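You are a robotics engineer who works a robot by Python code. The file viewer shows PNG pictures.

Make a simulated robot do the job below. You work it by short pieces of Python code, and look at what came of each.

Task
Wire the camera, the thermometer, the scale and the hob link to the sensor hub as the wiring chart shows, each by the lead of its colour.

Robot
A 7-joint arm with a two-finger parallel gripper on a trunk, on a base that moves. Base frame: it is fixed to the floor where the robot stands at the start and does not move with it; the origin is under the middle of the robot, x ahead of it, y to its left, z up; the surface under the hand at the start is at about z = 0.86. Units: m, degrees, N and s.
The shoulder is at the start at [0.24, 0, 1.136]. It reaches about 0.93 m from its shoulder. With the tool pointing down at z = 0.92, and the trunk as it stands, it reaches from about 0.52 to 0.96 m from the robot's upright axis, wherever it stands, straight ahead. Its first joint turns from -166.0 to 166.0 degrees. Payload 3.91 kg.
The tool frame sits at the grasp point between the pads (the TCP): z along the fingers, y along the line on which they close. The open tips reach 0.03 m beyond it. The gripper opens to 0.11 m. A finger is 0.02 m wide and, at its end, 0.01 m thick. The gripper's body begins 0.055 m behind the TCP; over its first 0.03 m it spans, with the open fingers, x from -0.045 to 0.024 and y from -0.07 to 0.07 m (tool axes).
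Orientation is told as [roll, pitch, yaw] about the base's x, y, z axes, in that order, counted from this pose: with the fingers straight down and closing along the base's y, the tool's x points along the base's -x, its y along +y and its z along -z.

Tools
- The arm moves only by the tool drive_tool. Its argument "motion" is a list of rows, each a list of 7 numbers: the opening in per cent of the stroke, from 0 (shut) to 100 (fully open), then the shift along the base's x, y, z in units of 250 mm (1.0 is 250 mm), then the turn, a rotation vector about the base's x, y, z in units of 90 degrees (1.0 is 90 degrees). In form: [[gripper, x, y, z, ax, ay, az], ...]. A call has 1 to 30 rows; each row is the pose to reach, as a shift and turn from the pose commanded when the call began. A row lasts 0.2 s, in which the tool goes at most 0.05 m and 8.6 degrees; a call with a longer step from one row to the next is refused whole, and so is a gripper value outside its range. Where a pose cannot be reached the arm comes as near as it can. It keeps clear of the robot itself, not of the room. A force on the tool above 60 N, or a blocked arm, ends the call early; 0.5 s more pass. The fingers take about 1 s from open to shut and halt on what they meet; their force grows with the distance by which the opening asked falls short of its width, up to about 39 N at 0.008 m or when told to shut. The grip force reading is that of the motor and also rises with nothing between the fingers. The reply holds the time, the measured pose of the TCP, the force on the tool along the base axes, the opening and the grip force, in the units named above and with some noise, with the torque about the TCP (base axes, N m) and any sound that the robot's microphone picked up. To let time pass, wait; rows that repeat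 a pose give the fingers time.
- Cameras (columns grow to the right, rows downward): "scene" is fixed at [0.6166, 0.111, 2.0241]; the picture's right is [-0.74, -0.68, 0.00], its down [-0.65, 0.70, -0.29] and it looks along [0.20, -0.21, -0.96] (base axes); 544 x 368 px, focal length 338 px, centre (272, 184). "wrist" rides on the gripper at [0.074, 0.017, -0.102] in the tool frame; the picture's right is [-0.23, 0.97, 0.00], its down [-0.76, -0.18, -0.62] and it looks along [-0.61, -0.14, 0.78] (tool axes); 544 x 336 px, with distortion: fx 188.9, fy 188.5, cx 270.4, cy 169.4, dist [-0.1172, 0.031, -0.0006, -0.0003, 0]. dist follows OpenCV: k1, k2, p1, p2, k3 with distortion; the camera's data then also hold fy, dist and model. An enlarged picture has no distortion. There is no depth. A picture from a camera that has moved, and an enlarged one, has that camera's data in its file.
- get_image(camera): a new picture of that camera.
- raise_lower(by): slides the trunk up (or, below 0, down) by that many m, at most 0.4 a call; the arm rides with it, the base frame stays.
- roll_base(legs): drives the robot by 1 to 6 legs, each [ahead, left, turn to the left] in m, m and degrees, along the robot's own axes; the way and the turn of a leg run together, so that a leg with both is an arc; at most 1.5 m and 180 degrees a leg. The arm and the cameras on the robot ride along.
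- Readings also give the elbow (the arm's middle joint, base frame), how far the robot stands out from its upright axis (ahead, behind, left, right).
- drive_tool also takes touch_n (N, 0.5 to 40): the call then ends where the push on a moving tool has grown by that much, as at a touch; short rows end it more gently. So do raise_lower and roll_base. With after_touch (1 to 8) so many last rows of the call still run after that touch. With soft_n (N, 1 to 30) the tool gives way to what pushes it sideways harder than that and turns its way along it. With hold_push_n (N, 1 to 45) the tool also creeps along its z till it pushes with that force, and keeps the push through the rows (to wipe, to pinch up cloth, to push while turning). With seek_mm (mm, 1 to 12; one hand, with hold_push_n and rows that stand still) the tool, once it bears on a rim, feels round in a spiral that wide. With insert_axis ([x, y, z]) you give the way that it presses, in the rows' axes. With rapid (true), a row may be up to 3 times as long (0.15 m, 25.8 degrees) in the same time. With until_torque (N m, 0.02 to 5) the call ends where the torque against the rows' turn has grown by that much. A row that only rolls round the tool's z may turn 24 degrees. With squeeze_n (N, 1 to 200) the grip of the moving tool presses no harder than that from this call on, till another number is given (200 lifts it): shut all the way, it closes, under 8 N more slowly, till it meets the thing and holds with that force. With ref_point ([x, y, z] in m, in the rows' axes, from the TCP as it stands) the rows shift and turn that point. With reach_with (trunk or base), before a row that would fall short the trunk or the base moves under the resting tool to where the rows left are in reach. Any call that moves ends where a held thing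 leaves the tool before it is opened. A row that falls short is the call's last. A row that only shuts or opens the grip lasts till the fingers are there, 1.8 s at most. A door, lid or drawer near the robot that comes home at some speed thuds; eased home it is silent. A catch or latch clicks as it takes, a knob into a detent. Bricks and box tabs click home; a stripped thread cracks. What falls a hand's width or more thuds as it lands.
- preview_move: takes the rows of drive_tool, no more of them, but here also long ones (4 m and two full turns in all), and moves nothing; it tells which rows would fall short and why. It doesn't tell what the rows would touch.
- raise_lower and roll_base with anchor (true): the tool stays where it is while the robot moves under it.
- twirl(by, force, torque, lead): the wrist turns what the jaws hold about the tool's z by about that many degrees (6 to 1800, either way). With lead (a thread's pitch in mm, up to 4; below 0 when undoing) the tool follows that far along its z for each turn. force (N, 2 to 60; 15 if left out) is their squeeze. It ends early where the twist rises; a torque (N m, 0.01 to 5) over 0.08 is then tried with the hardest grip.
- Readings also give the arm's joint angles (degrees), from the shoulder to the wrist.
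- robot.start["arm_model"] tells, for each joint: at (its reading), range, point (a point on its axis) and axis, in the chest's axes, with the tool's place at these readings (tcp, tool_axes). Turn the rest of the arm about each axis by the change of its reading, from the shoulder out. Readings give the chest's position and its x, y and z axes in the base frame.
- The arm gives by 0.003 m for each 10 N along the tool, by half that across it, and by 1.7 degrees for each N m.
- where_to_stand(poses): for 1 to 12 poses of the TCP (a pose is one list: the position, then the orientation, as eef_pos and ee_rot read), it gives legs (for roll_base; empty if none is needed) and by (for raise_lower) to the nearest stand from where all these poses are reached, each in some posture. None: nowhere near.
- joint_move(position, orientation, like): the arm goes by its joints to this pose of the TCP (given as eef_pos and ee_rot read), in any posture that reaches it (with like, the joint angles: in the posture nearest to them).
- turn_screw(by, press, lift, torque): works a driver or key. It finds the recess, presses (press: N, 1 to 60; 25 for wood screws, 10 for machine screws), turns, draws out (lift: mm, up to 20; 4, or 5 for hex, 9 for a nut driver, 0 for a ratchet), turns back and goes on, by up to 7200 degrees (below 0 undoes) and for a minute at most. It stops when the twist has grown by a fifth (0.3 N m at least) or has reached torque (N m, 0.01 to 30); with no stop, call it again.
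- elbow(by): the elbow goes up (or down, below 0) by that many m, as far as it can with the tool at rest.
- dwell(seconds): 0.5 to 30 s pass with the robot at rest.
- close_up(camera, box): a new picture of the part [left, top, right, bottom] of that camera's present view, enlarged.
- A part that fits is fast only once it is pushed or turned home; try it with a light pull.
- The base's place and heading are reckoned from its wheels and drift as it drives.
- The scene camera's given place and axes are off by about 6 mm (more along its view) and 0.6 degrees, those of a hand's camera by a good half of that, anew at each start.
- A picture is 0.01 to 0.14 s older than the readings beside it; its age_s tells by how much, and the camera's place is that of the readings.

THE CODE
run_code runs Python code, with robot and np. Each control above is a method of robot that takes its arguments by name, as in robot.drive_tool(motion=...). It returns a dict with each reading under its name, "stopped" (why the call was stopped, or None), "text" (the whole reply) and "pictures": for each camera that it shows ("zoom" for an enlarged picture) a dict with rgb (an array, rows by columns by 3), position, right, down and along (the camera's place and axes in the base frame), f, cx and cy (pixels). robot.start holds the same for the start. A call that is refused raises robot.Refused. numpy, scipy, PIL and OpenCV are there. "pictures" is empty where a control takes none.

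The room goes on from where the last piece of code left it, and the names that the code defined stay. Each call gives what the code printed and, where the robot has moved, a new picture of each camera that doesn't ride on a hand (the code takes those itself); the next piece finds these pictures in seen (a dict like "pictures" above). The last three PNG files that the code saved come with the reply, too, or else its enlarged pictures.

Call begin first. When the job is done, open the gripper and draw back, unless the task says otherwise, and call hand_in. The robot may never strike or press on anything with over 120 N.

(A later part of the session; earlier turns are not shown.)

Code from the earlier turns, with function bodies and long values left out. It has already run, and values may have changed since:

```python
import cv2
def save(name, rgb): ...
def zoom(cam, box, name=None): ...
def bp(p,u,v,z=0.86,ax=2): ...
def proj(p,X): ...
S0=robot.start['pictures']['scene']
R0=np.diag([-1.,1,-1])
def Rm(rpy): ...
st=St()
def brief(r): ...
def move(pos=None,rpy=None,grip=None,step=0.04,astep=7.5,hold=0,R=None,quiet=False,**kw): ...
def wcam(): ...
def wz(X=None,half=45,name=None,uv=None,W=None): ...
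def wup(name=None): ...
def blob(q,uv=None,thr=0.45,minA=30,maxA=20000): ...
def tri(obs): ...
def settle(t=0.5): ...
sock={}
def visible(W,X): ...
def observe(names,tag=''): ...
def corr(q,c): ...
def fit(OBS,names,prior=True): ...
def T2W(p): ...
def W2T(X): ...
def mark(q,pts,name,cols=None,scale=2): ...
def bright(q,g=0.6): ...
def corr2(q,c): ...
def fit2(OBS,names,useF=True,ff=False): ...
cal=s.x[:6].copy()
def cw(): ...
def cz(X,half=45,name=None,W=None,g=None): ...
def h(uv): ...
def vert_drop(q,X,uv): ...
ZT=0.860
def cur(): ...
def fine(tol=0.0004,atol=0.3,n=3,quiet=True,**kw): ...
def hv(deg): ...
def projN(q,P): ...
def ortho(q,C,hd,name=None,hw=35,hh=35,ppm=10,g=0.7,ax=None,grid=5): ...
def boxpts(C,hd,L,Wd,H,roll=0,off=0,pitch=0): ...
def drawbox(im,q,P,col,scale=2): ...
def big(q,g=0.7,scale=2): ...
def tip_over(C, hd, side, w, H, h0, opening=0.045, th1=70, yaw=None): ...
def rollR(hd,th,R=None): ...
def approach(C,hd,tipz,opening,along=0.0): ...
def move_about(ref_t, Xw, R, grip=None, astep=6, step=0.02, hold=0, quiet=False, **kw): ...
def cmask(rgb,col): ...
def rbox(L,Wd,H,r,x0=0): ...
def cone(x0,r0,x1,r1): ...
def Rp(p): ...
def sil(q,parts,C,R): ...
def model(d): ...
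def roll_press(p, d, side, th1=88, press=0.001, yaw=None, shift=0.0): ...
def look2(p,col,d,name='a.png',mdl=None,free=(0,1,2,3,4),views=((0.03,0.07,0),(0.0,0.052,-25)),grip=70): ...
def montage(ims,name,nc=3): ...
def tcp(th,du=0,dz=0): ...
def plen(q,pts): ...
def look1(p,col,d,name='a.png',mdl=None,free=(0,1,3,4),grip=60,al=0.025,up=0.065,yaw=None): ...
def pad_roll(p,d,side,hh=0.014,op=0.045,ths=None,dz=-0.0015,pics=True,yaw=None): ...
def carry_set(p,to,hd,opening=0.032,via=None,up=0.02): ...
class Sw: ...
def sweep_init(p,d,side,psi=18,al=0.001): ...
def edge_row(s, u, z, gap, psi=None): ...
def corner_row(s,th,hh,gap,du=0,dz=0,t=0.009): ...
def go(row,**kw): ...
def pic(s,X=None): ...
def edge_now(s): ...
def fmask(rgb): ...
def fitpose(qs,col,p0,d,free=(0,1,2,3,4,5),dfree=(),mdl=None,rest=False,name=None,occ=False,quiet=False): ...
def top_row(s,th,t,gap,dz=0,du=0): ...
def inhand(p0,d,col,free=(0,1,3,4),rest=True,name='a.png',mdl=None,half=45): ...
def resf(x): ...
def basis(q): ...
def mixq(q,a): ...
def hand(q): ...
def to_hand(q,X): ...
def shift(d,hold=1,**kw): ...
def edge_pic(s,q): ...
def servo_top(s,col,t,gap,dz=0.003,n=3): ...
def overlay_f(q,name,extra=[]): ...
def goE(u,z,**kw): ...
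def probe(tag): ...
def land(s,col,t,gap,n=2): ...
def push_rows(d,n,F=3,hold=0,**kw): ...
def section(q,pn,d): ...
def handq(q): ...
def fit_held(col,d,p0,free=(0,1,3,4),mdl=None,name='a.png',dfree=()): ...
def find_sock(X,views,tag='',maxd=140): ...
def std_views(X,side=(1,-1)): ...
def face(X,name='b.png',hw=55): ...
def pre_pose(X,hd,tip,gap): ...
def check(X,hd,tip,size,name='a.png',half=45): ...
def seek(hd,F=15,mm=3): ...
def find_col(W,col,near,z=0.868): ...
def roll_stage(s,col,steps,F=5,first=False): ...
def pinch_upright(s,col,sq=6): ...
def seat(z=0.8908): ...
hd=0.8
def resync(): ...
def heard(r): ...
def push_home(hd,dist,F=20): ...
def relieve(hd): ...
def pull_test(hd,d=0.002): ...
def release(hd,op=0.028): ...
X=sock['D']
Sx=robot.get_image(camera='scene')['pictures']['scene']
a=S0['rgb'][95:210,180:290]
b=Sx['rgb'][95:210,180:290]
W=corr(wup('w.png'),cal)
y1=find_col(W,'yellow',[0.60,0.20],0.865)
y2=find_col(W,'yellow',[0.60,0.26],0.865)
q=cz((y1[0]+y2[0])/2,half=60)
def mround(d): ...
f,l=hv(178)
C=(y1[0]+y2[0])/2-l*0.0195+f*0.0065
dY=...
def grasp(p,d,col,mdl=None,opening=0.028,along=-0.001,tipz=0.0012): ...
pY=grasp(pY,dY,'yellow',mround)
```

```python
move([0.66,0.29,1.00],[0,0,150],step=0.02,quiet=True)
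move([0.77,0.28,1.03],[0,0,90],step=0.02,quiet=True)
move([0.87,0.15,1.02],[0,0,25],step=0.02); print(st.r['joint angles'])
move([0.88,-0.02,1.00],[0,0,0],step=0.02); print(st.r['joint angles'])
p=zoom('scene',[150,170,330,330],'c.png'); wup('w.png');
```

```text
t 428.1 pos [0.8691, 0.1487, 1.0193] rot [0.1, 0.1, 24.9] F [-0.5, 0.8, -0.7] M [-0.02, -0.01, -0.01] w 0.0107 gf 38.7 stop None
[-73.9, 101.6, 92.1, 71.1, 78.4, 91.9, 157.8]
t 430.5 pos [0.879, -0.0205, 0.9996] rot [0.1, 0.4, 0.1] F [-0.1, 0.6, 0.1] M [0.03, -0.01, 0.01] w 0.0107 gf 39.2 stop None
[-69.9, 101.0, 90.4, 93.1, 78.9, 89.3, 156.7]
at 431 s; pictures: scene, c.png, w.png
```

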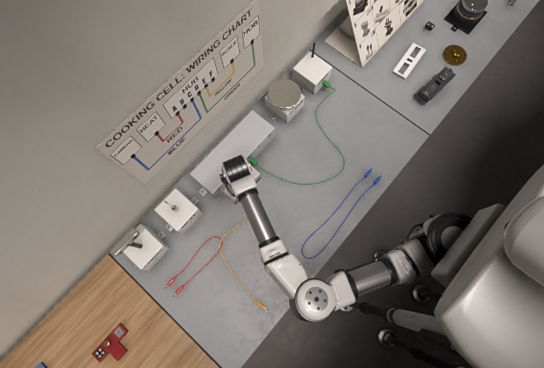

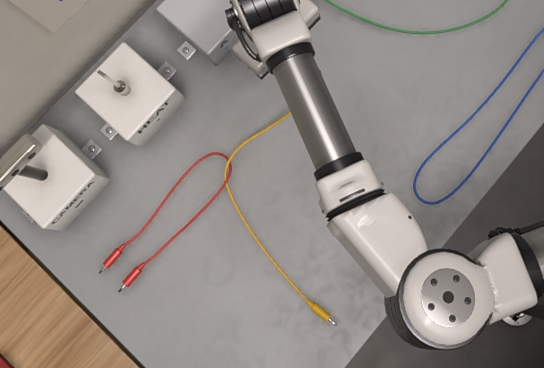

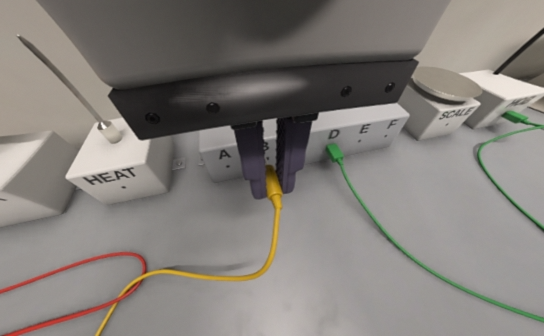

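```python
move([0.82,-0.20,0.99],step=0.02,quiet=True)
move([0.86,-0.40,0.96],step=0.02)
p=zoom('scene',[170,90,370,300],'c.png')
X=np.array([0.975,-0.385,0.895])
sock['scale']=find_sock(X,std_views(X),'scale',maxd=90)
q=cz(np.array([X[0],X[1],0.875]),half=80); ortho(q,[sock['scale'][0],sock['scale'][1],0.860],0,'b.png',hw=55,hh=12,ppm=10);
```

```text
t 435.8 pos [0.859, -0.3994, 0.9593] rot [0.1, 0.4, 0.2] F [-0.2, 0.5, -0.2] M [0.0, -0.04, -0.02] w 0.0107 gf 39.0 stop None
scale [ 0.9772 -0.3848  0.8953] [np.float64(0.85), np.float64(1.26), np.float64(0.88), np.float64(1.04)]
at 441 s; pictures: scene, c.png, a.png, b.png
```

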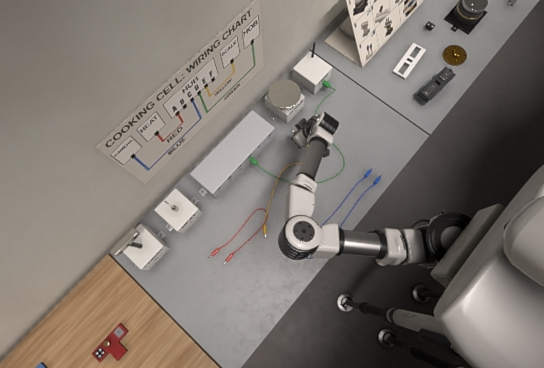

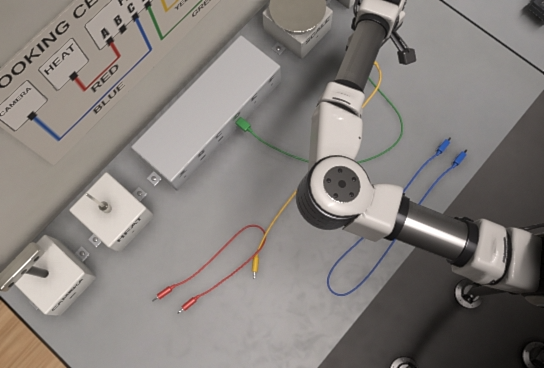

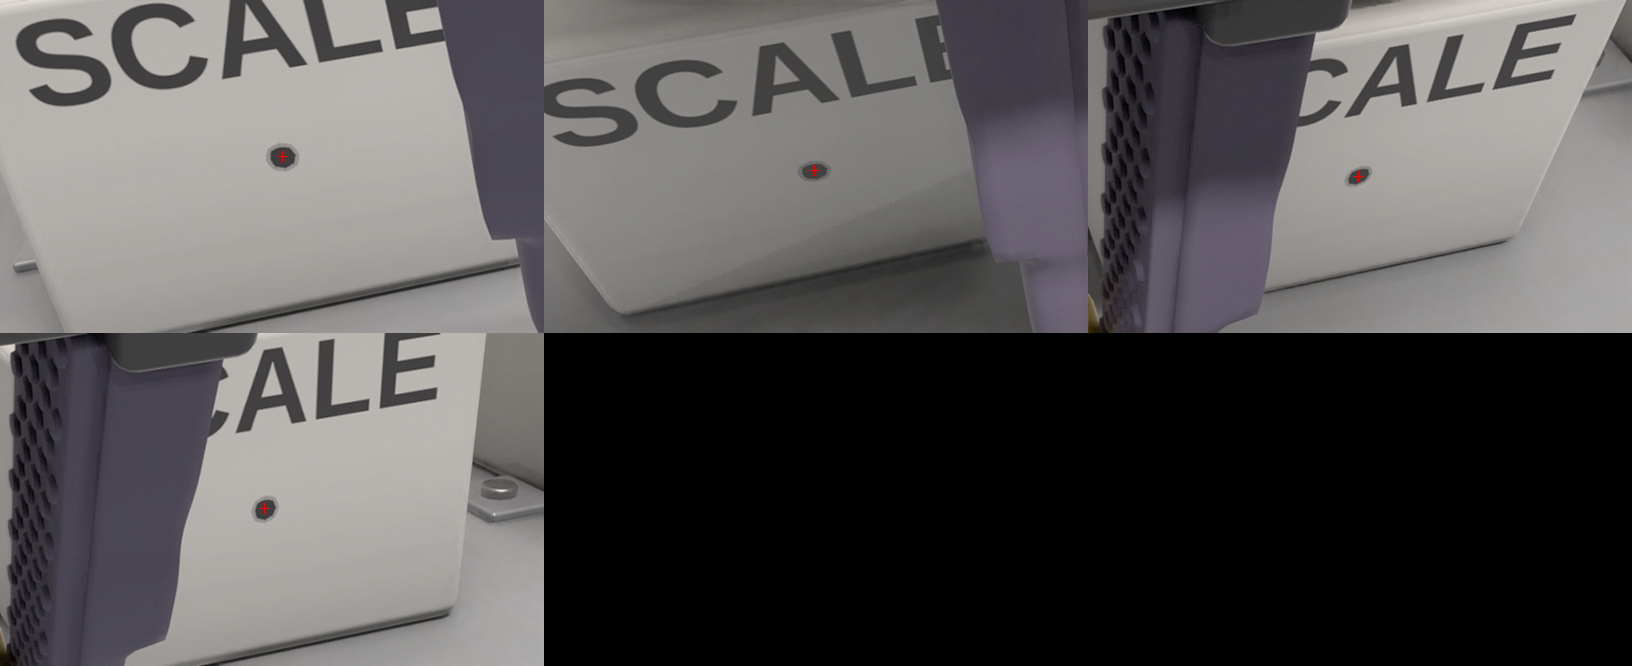

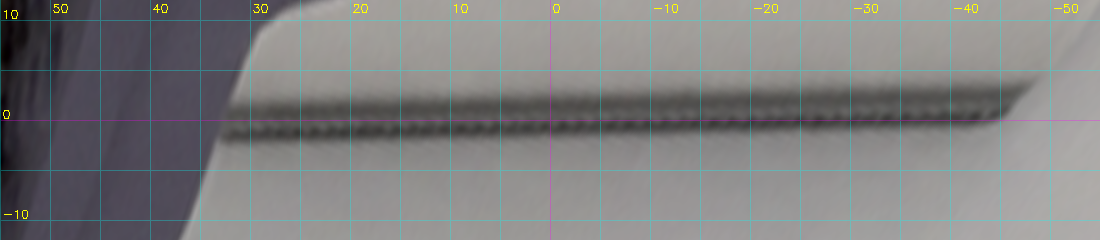

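```python
def check_r(X,hd,tip,name='a.png',half=45,crop=True):
    q=cz(X,half=half); st.q=q; P,R=hand(q); T=P+R@R0@np.array(tip); f,l=hv(hd); up=np.array([0,0,1.]); sc=4
    im=big(q,0.6,sc)
    def poly(Pts,c,cl=True): cv2.polylines(im,[np.round([(proj(q,x)+.5)*sc-.5 for x in Pts]).astype(np.int32)],cl,c,1,cv2.LINE_AA)
    def circ(C,r_): return [C+l*np.cos(a)*r_+up*np.sin(a)*r_ for a in np.linspace(0,6.28,24)]
    poly(circ(np.array(X),0.0021),(255,0,0)); poly(circ(T,0.001),(0,255,255)); poly([T,T-f*0.014],(0,255,255),False)
    u,v=((proj(q,X)+.5)*sc).astype(int); save(name,im[max(0,v-250):v+450,max(0,u-400):u+500])
    print('tip-socket f,l,z',np.round(np.array([(T-X)@f,(T-X)@l,(T-X)[2]])*1000,1),'cam-cmd',np.round((P-st.pos)*1000,1),'eef-cmd',np.round((np.array(st.r['eef_pos'])-st.pos)*1000,1)); return q
resync(); hd=1.0; f,l=hv(hd); sock['scale'][2]=0.895
ph=fit_held('yellow',dY,[0,0,-0.0248,0,0,0],free=(0,1,3),mdl=mround,name='c.png')
tipY=[ph[0]+0.0281,0.0004,-0.0248]
P=pre_pose(sock['scale'],hd,tipY,0.004)
move(P-[0.02,0,-0.003],[0,0,hd],quiet=True,touch_n=None) if False else move(P-[0.02,0,-0.003],[0,0,hd],quiet=True)
move(P,step=0.003,touch_n=4)
check_r(sock['scale'],hd,tipY);
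```

```text
pose [ 0.0003  0.0005 -0.0248  1.1942  0.      0.    ] dims [28.2728 11.7418 11.8     4.1017] cost 10.1
t 444.4 pos [0.9461, -0.3844, 0.9201] rot [0.1, 0.0, 0.8] F [-0.5, -0.4, -0.3] M [0.02, -0.01, 0.02] w 0.0107 gf 39.9 stop None
tip-socket f,l,z [-5.3  0.5  0.4] cam-cmd [-1.3  0.6  0.4] eef-cmd [1.3 1.3 0.3]
at 444 s; pictures: scene, c.png, a.png
```

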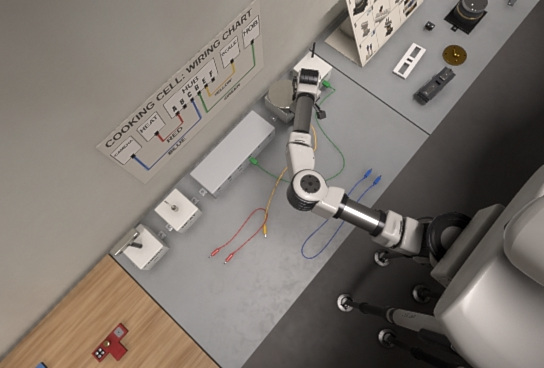

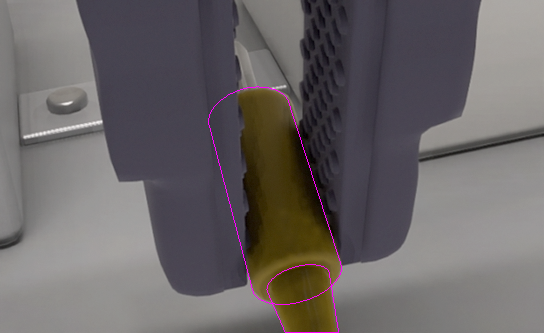

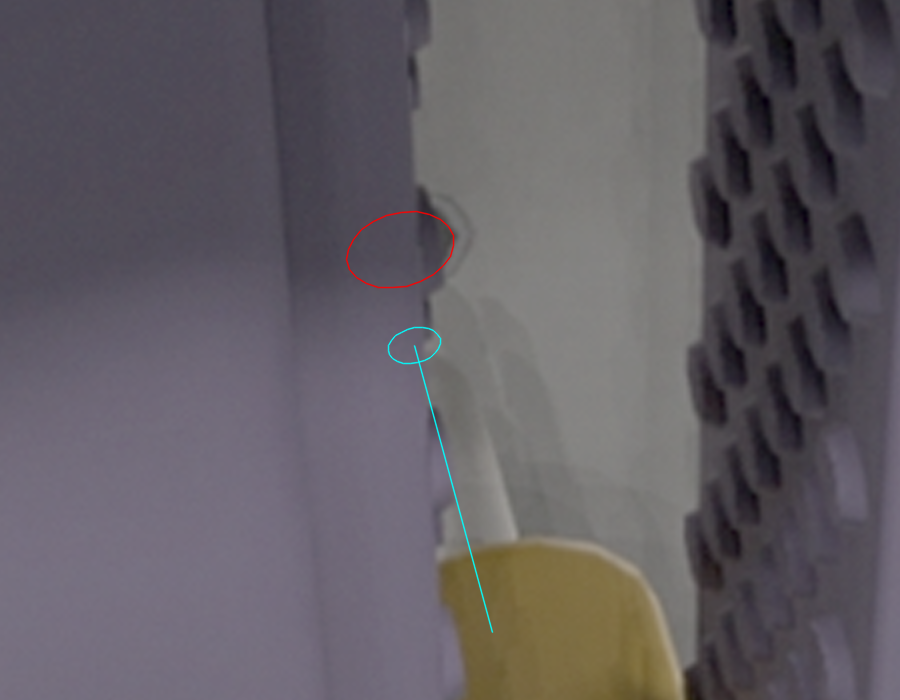

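```python
shift(-l*0.0003+f*0.001,quiet=True)
r=push_home(hd,0.012,5)
check_r(sock['scale'],hd,tipY);
```

```text
t 447.6 pos [0.9514, -0.3853, 0.9209] rot [0.1, -0.1, 0.8] F [-1.2, 0.3, 2.8] M [0.03, -0.08, 0.01] w 0.0107 gf 38.9 stop stopped in row 11: the force on the tool changed by as much as was asked; the commanded pose now lies on the row's line, as far along as the tool got
advance [ 6.1 -0.5  0.1] []
tip-socket f,l,z [ 0.6 -0.3  0.5] cam-cmd [-2.1 -0.6 -0.7] eef-cmd [0. 0. 0.]
at 448 s; pictures: scene, a.png
```

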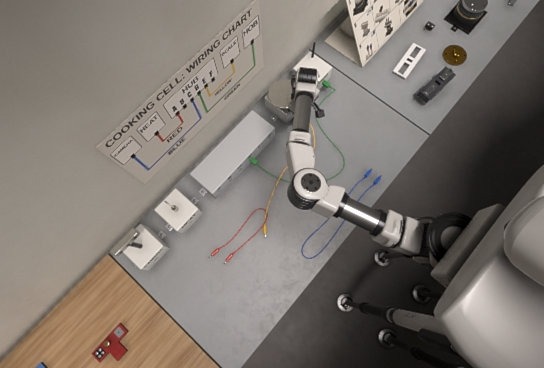

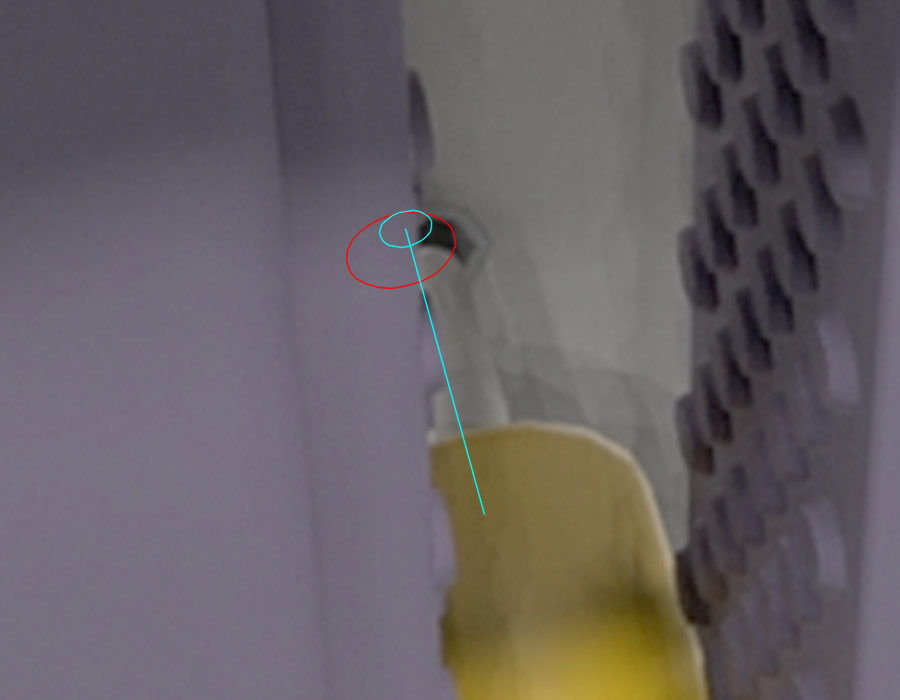

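```python
shift([0,-0.0002,0.0009],quiet=True); print(st.r['force'])
r=push_home(hd,0.008,8)
check_r(sock['scale'],hd,tipY);
```

```text
[-1.1, -0.3, -0.7]
t 450.4 pos [0.959, -0.3851, 0.9206] rot [0.4, 0.3, 1.1] F [-5.3, 2.6, 1.1] M [0.04, 0.09, 0.07] w 0.0107 gf 38.6 stop None
advance [ 7.7  0.2 -0.4] []
tip-socket f,l,z [ 6.7 -1.1  3. ] cam-cmd [-3.8 -1.4  1. ] eef-cmd [-0.4  0.3 -1.2]
at 450 s; pictures: scene, a.png
```

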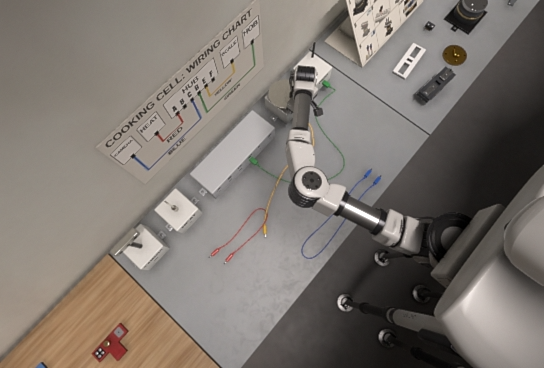

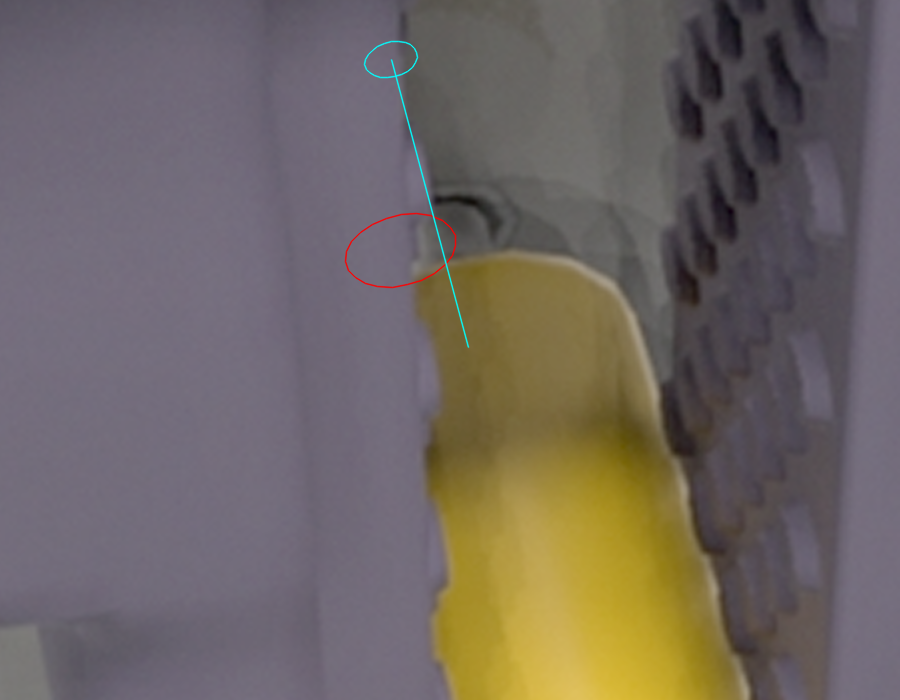

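```python
r=push_home(hd,0.012,15)
check_r(sock['scale'],hd,tipY);
```

```text
t 453.8 pos [0.9643, -0.3841, 0.9212] rot [0.7, 1.1, 1.1] F [-19.2, 4.9, 3.5] M [0.12, 0.33, 0.15] w 0.0107 gf 39.1 stop None
  !! off by 0.00719939265069034 time: 453.8
eef_pos: [0.9643, -0.3841, 0.9212]
ee_rot: [0.7, 1.1, 1.1]
force: [-19.2, 4.9, 3.5]
moment: [0.12, 0.33, 0.15]
width: 0.0107
gripper_force: 39.1
joint angles: [-22.8, 96.4, 99.6, 76.2, 81.0, 83.4, 126.7]
elbow: [0.7232, -0.1225, 1.1693]
joints allow a turn about the tool's z of: [40.0, -310.0]
trunk travel left (down, up): [-0.649, 0.033]
robot x, y, heading: [0.1417, -0.2302, -0.4]
st
advance [5.3 1.  0.6] ['heard: snap']
tip-socket f,l,z [12.1 -0.4  2.2] cam-cmd [-10.1  -0.9   0.6] eef-cmd [-7.1  1.1 -0.6]
at 454 s; pictures: scene, a.png
```

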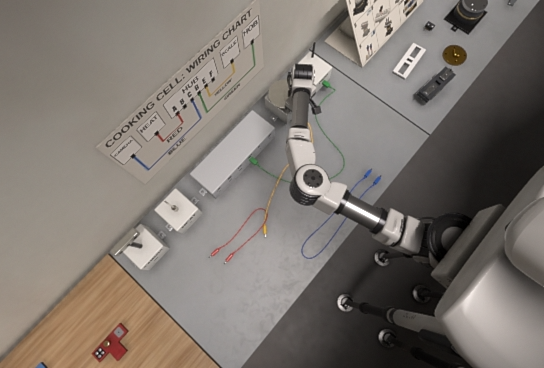

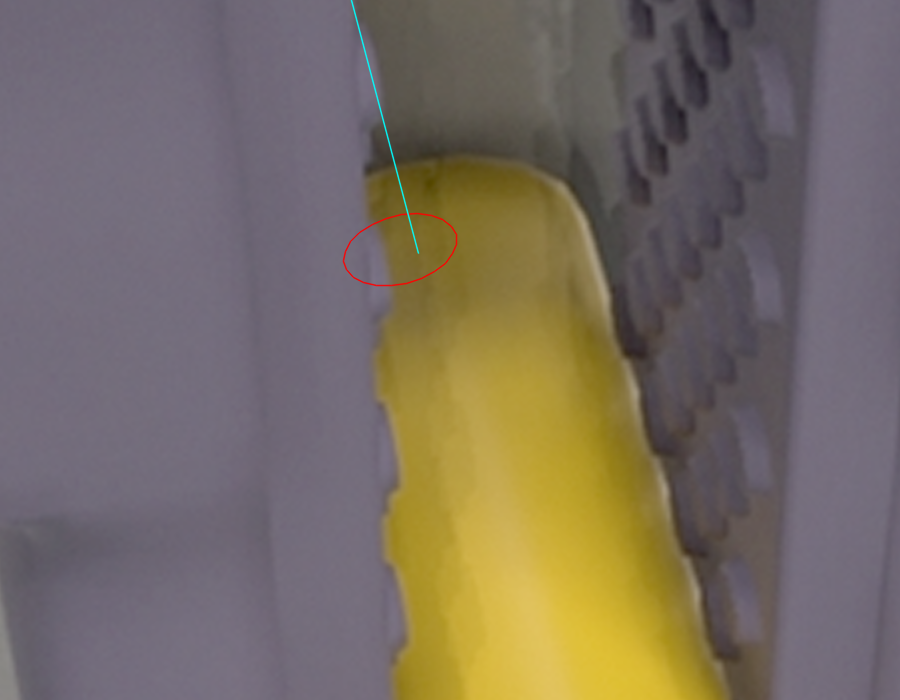

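```python
relieve(hd); pull_test(hd,0.0015); release(hd,0.024)
def inspect(X,yaw=50,name='a.png'):
    move([X[0]-0.045,X[1],0.995],[0,0,0],quiet=True); move([X[0]-0.045,X[1]-np.sign(yaw)*0.0,0.995],[0,0,yaw],quiet=True)
    return cz(np.array(X)-[0.012,0,0],name=name,g=0.7)
inspect(sock['scale'])
Sx=robot.get_image(camera='scene')['pictures']['scene']; Y=bp(Sx,265,231,0.866); print(Y)
move([Y[0]-0.01,Y[1]+0.03,0.97],[0,0,130],grip=60); W=corr(wup('w.png'),cal); print(find_col(W,'yellow',Y+[0,0.015,0],0.866))
```

```text
t 455.2 pos [0.9638, -0.384, 0.9208] rot [0.5, -0.2, 1.0] F [1.5, 1.1, 1.9] M [0.03, -0.09, 0.05] w 0.0107 gf 39.3 stop None
pull [6.1, 1.4, 1.6] [6.19, 1.07, 2.06] [0.9645, -0.3847, 0.9216] []
push [-3.3, 2.9, 1.0] [0.9648, -0.3846, 0.9219] []
t 457.7 pos [0.9647, -0.3847, 0.9219] rot [0.4, 0.1, 1.0] F [-1.9, 2.6, 1.4] M [0.08, 0.01, 0.04] w 0.0107 gf 39.1 stop None
t 461.5 pos [0.9622, -0.3852, 0.9509] rot [0.4, 0.1, 1.0] F [0.9, 0.4, -0.1] M [0.04, 0.01, 0.02] w 0.0246 gf 0.1 stop None
[ 0.7571 -0.006   0.866 ]
t 467.1 pos [0.7468, 0.0223, 0.9678] rot [-0.2, 0.3, 129.9] F [-0.4, 0.3, 0.1] M [0.01, 0.0, -0.01] w 0.0657 gf 0.0 stop None
(array([0.7684, 0.0109, 0.866 ]), np.float64(135.01952928412524))
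at 467 s; pictures: scene, a.png, w.png
```

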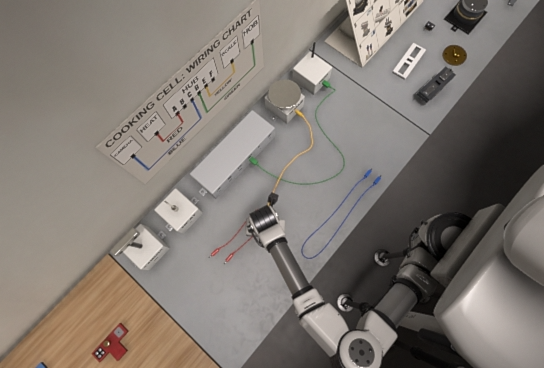

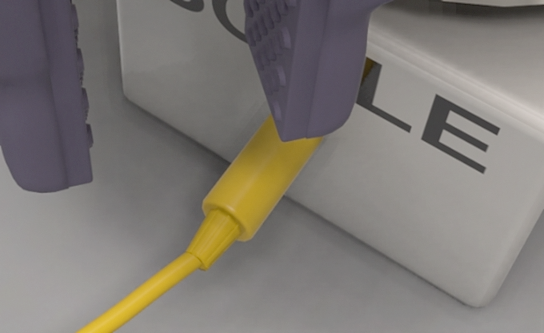

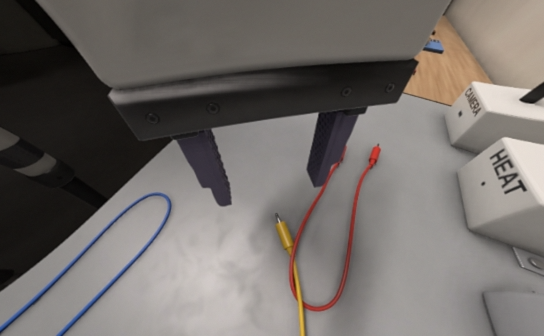

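```python
q=cz([0.79,-0.02,0.863],half=80); ortho(q,[0.79,-0.015,0.863],135,'a.png',hw=50,hh=60,ppm=7)
q2=cz([0.78,-0.005,0.863],half=45,name='b.png',g=0.7); q3=cz([0.81,-0.05,0.863],half=45,name='c.png',g=0.7)
```

```text
at 467 s; pictures: a.png, b.png, c.png
```

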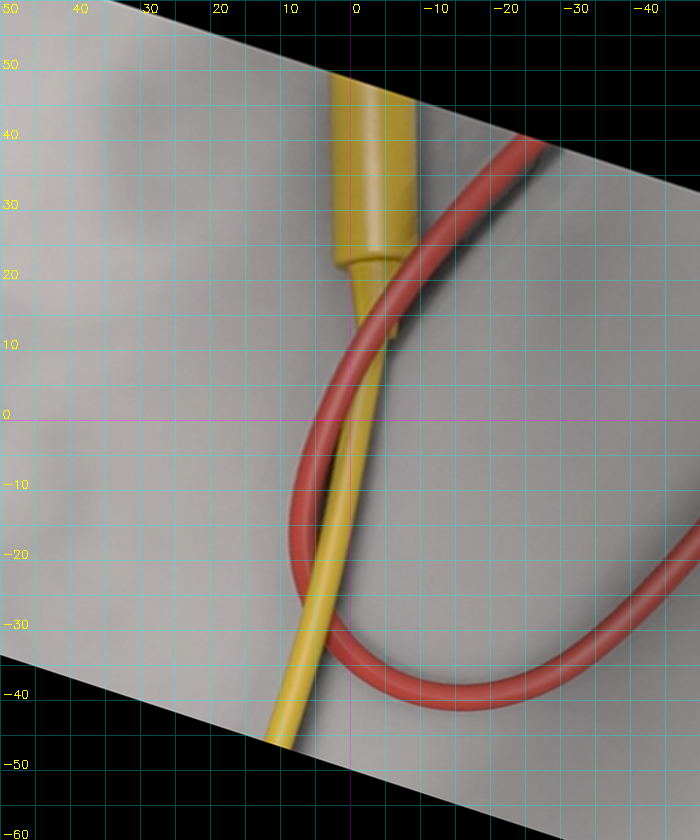

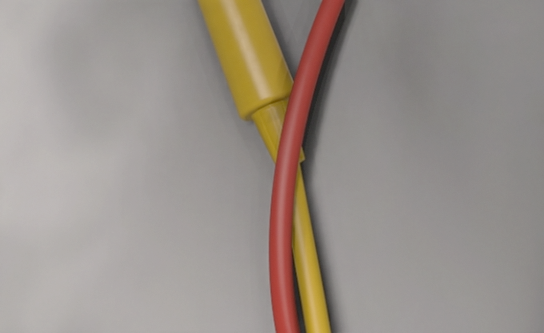

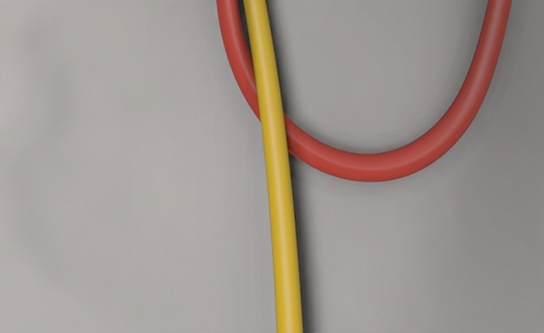

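```python
R2=bp(Sx,229,259,0.866); R1=bp(Sx,215,252,0.866); print(R1,R2)
move([0.80,0.15,0.96],[0,0,85],grip=70); W=corr(wup('w.png'),cal)
r2=find_col(W,'red',R2+[0.01,0.02,0],0.866); r1=find_col(W,'red',R1+[0.01,0.02,0],0.866); print(r1,r2)
q=cz(r2[0],half=60); ortho(q,r2[0],85,'a.png',hw=30,hh=35);
pR2,dR=fitpose([q],'red',list(r2[0]+[0,0.003,0])+[r2[1]%180,0,0],dY,free=(0,1,3),dfree=(0,1,3),mdl=mround,rest=True,name='b.png')
```

```text
[0.8329 0.1603 0.866 ] [0.7818 0.1448 0.866 ]
t 468.8 pos [0.801, 0.1487, 0.9575] rot [-0.2, 0.2, 84.9] F [-1.0, 0.0, -0.1] M [-0.05, 0.04, 0.01] w 0.0764 gf 0.0 stop None
(array([0.8385, 0.1782, 0.866 ]), np.float64(83.8553254875247)) (array([0.7905, 0.1592, 0.866 ]), np.float64(91.61335209161439))
pose [ 0.7905  0.1614  0.866  92.0993  0.      0.    ] dims [27.8968 12.0558 11.8     4.2194] cost 0.9
at 469 s; pictures: scene, w.png, a.png, b.png
```

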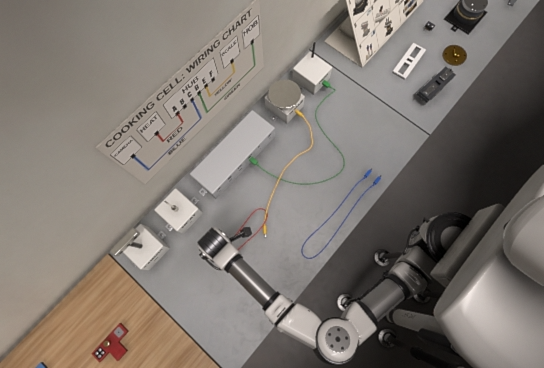

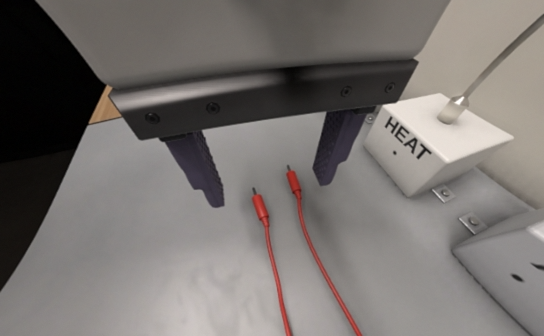

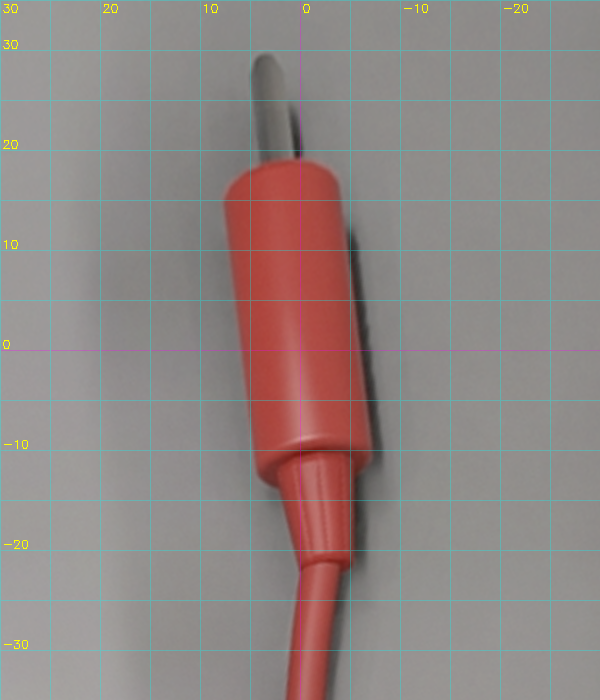

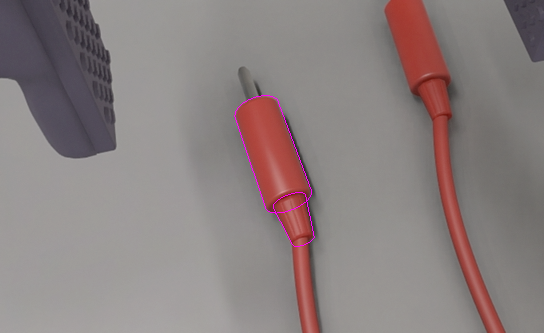

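```python
pR2=grasp(pR2,dR,'red',mround)
move([0.785,0.145,0.97],step=0.015,quiet=True)
move([0.72,0.11,0.98],[0,0,125],step=0.015,quiet=True)
move([0.655,0.02,0.965],[0,0,165],step=0.015,quiet=True)
move([0.635,0.005,0.90],[0,0,170],step=0.01); W=corr(wup('w.png'),cal)
p=zoom('scene',[190,170,330,290],'c.png')
```

```text
pose [ 0.7904  0.1602  0.866  92.3369  0.      0.    ] dims [27.8968 12.0558 11.8     4.2194] cost 3.5
err [-0.016   1.6731  0.    ]
t 474.7 pos [0.79, 0.1613, 0.8899] rot [0.0, 0.0, 92.3] F [0.3, 0.2, 0.3] M [-0.03, 0.04, -0.01] w 0.0284 gf 0.1 stop stopped in row 12: the force on the tool changed by as much as was asked; the commanded pose now lies on the row's line, as far along as the tool got
t 476.4 pos [0.7903, 0.1635, 0.8902] rot [0.0, 0.1, 92.3] F [-0.2, 0.8, -0.3] M [-0.02, -0.01, 0.0] w 0.0103 gf 38.8 stop None
t 483.5 pos [0.6344, 0.004, 0.9001] rot [-0.2, -0.1, 170.0] F [0.3, 0.3, -0.7] M [0.01, -0.01, 0.0] w 0.0104 gf 39.0 stop None
at 484 s; pictures: scene, a.png, w.png, c.png
```

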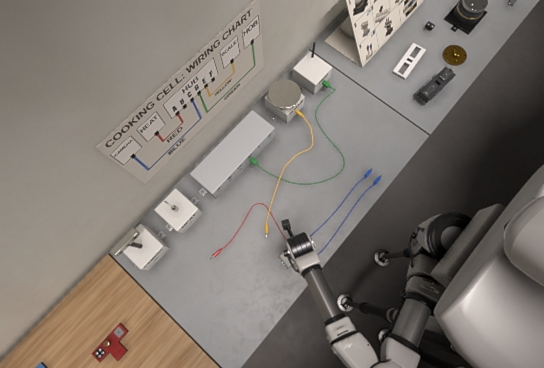

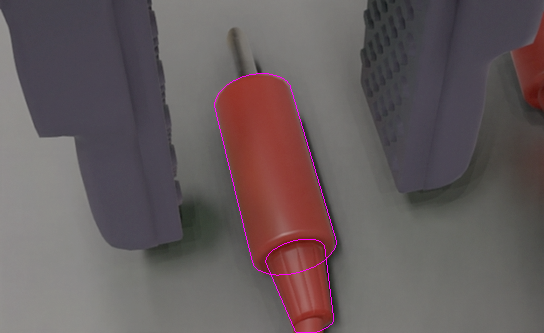

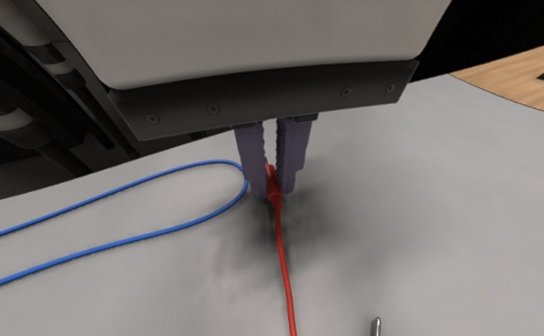

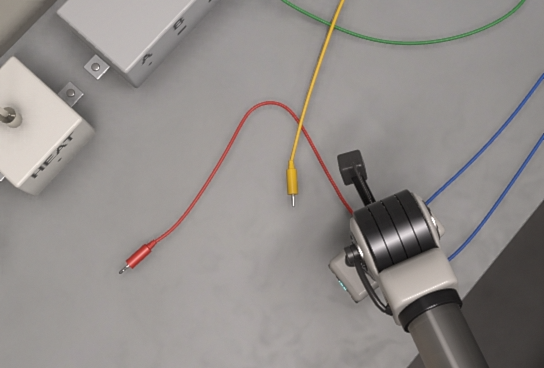

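```python
move([0.64,0.035,0.90],[0,0,160],step=0.01,quiet=True)
move([0.64,0.035,0.8905],step=0.002,touch_n=3); move(grip=25,hold=3,quiet=True); shift([0,0,0.05],quiet=True)
move([0.755,0.025,0.95],[0,0,133],grip=60,quiet=True); W=cw(); y1=find_col(W,'yellow',[0.765,0.015],0.866); print(y1)
q=cz(y1[0],half=60,W=W)
pY,_=fitpose([q],'yellow',list(y1[0])+[y1[1]%180,0,0],dY,free=(0,1,3),mdl=mround,rest=True,name='b.png')
```

```text
t 486.8 pos [0.6401, 0.0358, 0.8905] rot [-0.1, -0.1, 160.1] F [0.5, -0.2, -0.3] M [-0.04, 0.05, 0.0] w 0.0104 gf 39.0 stop None
(array([0.7647, 0.0047, 0.866 ]), np.float64(135.68309346672925))
pose [  0.7626   0.0064   0.8659 136.487    0.       0.    ] dims [28.2728 11.7418 11.8     4.1017] cost 4.0
at 490 s; pictures: scene, b.png
```

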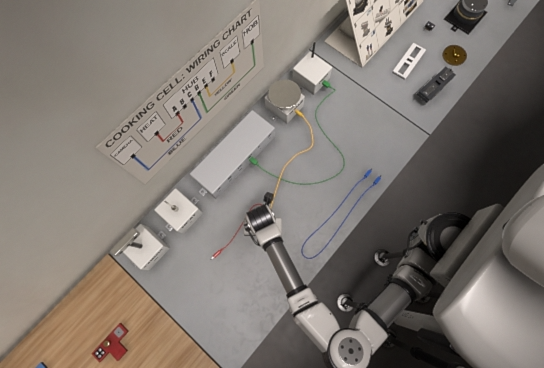

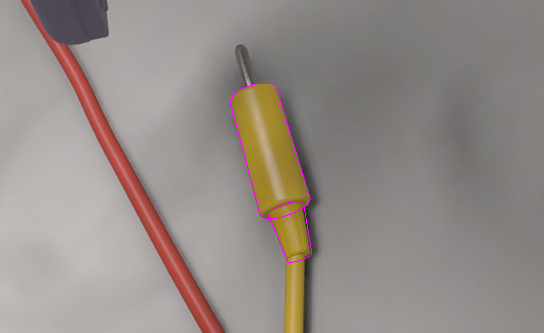

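```python
pY=grasp(pY,dY,'yellow',mround,opening=0.023)
move(st.pos+[0.005,-0.01,0.06],step=0.01,quiet=True)
move([0.81,-0.09,0.97],[0,0,70],step=0.015,quiet=True)
move([0.88,-0.21,0.96],[0,0,0],step=0.015)
ph=fit_held('yellow',dY,[0,0,-0.0248,0,0,0],free=(0,1,3),mdl=mround,name='c.png')
X=np.array([0.972,-0.1877,0.895])
sock['E']=find_sock(X,std_views(X,side=(-1,))+[([X[0]-0.055,X[1]+0.075,0.96],[0,0,0])],'E',maxd=70)
```

```text
pose [  0.7621   0.0062   0.8659 136.3316   0.       0.    ] dims [28.2728 11.7418 11.8     4.1017] cost 11.4
err [0.4989 0.2389 0.    ]
t 496.2 pos [0.7641, 0.006, 0.889] rot [-0.1, 0.1, 136.4] F [-0.1, 0.7, -0.1] M [-0.02, 0.02, 0.02] w 0.0233 gf 0.2 stop stopped in row 13: the force on the tool changed by as much as was asked; the commanded pose now lies on the row's line, as far along as the tool got
t 497.9 pos [0.7641, 0.006, 0.889] rot [-0.1, 0.1, 136.4] F [0.1, -0.3, -0.9] M [0.01, 0.0, 0.01] w 0.0107 gf 39.0 stop None
t 504.7 pos [0.8804, -0.2118, 0.961] rot [-0.1, -0.1, -0.2] F [-0.1, -0.6, -0.6] M [0.02, 0.02, 0.03] w 0.0107 gf 39.0 stop None
pose [ 0.002   0.0001 -0.0248  0.9635  0.      0.    ] dims [28.2728 11.7418 11.8     4.1017] cost 30.0
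E [ 0.9719 -0.1878  0.8956] [np.float64(0.98), np.float64(0.79), np.float64(0.24)]
at 509 s; pictures: scene, c.png, a.png
```

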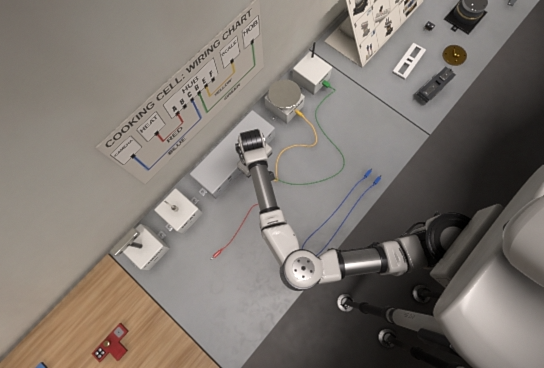

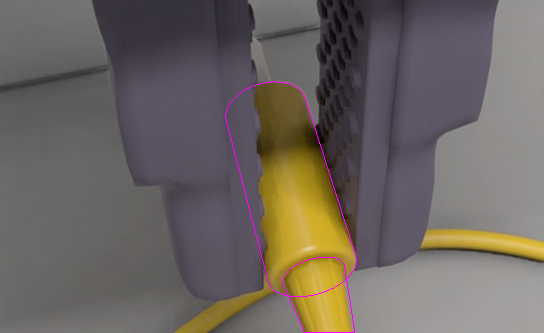

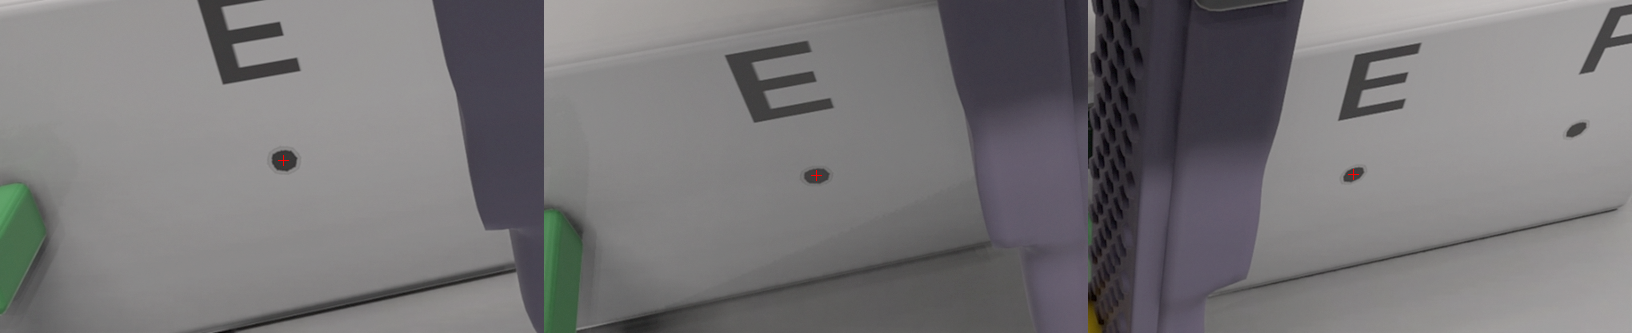

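```python
hd=0.8; f,l=hv(hd); sock['E'][2]=0.8957; resync()
tipY=[ph[0]+0.0281,0.0002,-0.0244]
P=pre_pose(sock['E'],hd,tipY,0.004)
move(P+[-0.022,0,0.04],[0,0,hd],quiet=True); move(P+[-0.02,0,0.002],step=0.01,quiet=True)
move(P,step=0.003,touch_n=4)
check_r(sock['E'],hd,tipY);
```

```text
t 512.7 pos [0.9358, -0.1875, 0.9192] rot [0.1, 0.0, 0.6] F [-0.3, 0.4, -0.2] M [-0.01, -0.01, 0.02] w 0.0107 gf 39.2 stop None
tip-socket f,l,z [-6.9 -0.9 -1.3] cam-cmd [-2.9 -0.8 -1.4] eef-cmd [-2.1  0.9 -0.9]
at 513 s; pictures: scene, a.png
```

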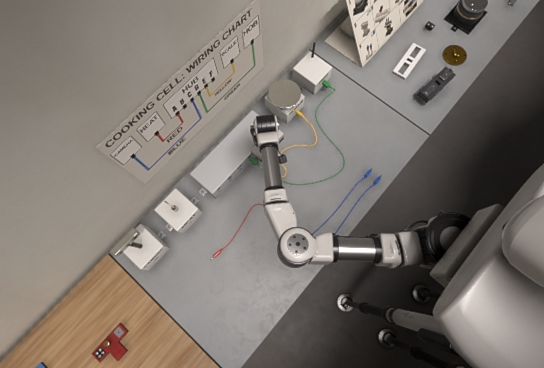

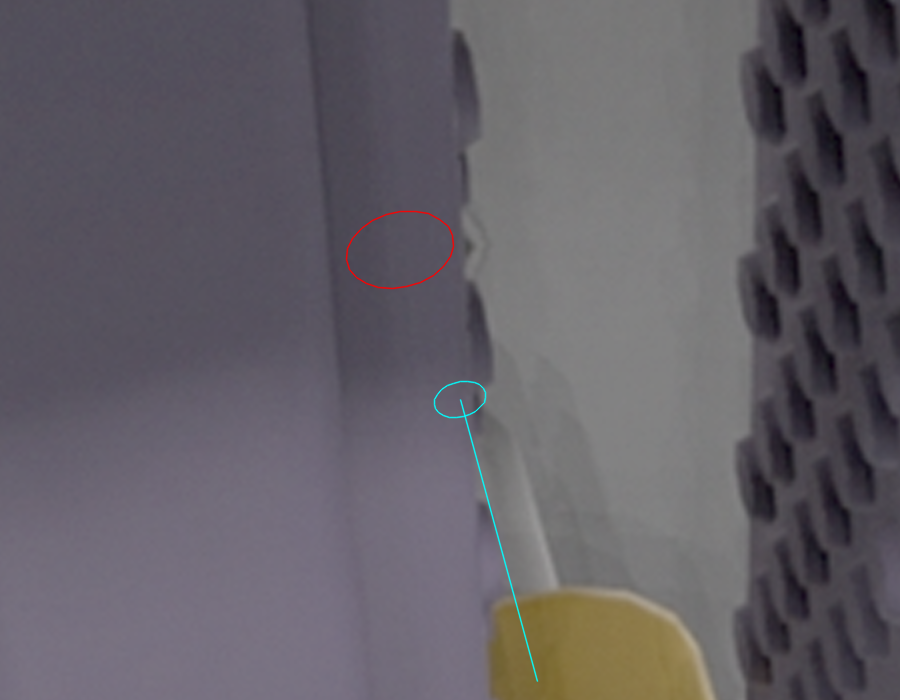

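```python
shift(l*0.0002+f*0.003+[0,0,0.0012],quiet=True)
r=push_home(hd,0.011,5)
check_r(sock['E'],hd,tipY);
```

```text
t 516.5 pos [0.9508, -0.1868, 0.9201] rot [0.1, 0.2, 0.6] F [-3.1, 0.3, 0.3] M [0.01, 0.07, -0.01] w 0.0107 gf 39.2 stop None
advance [11.1  1.4  0.1] []
tip-socket f,l,z [ 7.1 -0.3  0.3] cam-cmd [-2.8 -0.4 -0.8] eef-cmd [-1.   1.2 -1.2]
at 516 s; pictures: scene, a.png
```

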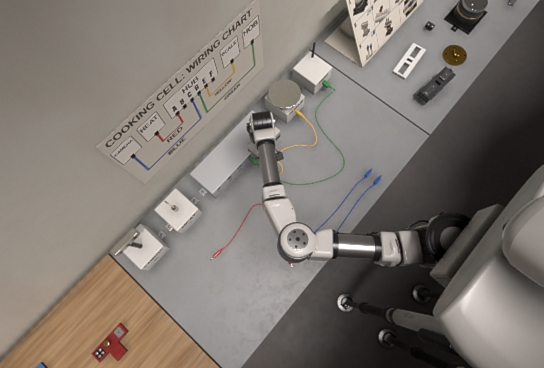

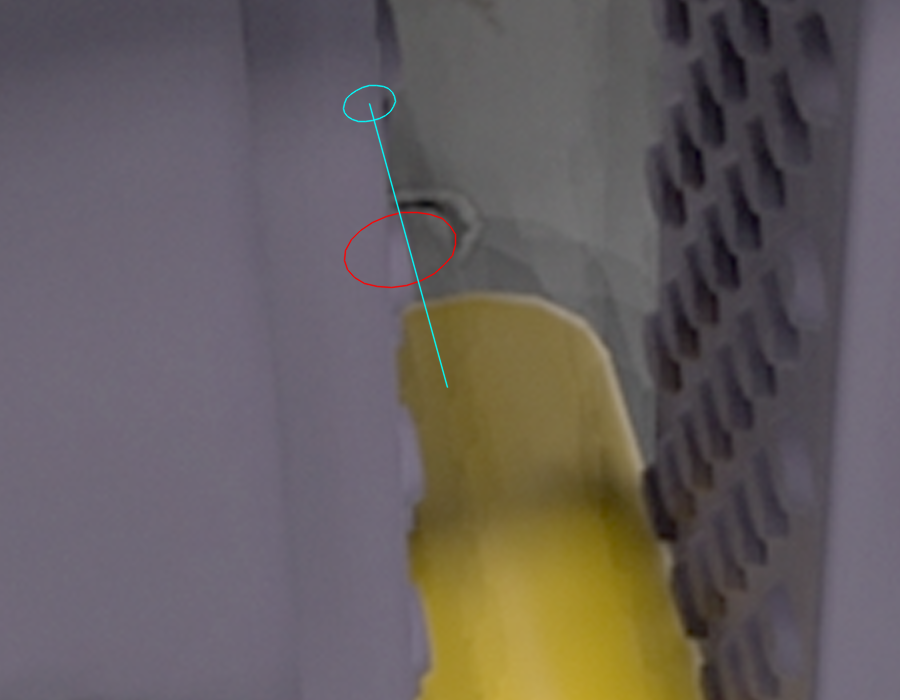

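```python
r=push_home(hd,0.012,15)
check_r(sock['E'],hd,tipY)
if heard(r):
    relieve(hd); pull_test(hd,0.0015); release(hd,0.024)
    move([0.90,-0.19,0.99],quiet=True); move(grip=70,rpy=[0,0,0],hold=2,quiet=True); move([0.92,-0.19,0.995],[0,0,50],quiet=True); cz(sock['E']-[0.012,-0.02,0],half=55,name='b.png',g=0.7)
```

```text
t 519.8 pos [0.9592, -0.1876, 0.9206] rot [0.1, 0.7, 0.7] F [-12.4, 1.2, 0.1] M [0.0, 0.28, 0.08] w 0.0107 gf 38.7 stop None
  !! off by 0.004705957621859317 time: 519.8
eef_pos: [0.9592, -0.1876, 0.9206]
ee_rot: [0.1, 0.7, 0.7]
force: [-12.4, 1.2, 0.1]
moment: [0.0, 0.28, 0.08]
width: 0.0107
gripper_force: 38.7
joint angles: [-45.9, 93.9, 95.3, 83.5, 85.2, 85.9, 142.0]
elbow: [0.6562, -0.0001, 1.1518]
joints allow a turn about the tool's z of: [30.0, -330.0]
trunk travel left (down, up): [-0.647, 0.036]
robot x, y, heading: [0.1418, -0.2302, -0.4]
sta
advance [ 8.4 -0.8  0.5] ['heard: snap']
tip-socket f,l,z [13.6  0.5  0.4] cam-cmd [-8.1  0.2 -0.5] eef-cmd [-4.6  0.3 -0.7]
t 520.5 pos [0.959, -0.1876, 0.9204] rot [0.1, 0.2, 0.7] F [-2.3, 0.9, -0.9] M [0.07, 0.08, 0.04] w 0.0107 gf 39.1 stop None
pull [0.7, 0.4, -0.8] [-0.33, 0.16, -0.3] [0.9589, -0.1875, 0.9203] []
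push [-7.3, 1.0, 1.2] [0.9591, -0.1875, 0.9205] []
t 523.7 pos [0.9589, -0.1875, 0.9203] rot [-0.2, 0.0, 0.7] F [-0.1, 0.5, 0.6] M [0.02, 0.04, 0.04] w 0.0107 gf 38.9 stop None
t 526.9 pos [0.9539, -0.1884, 0.9513] rot [-0.2, 0.0, 0.7] F [0.0, 0.1, -0.7] M [0.0, 0.04, -0.02] w 0.0248 gf 0.1 stop None
at 531 s; pictures: scene, a.png, b.png
```

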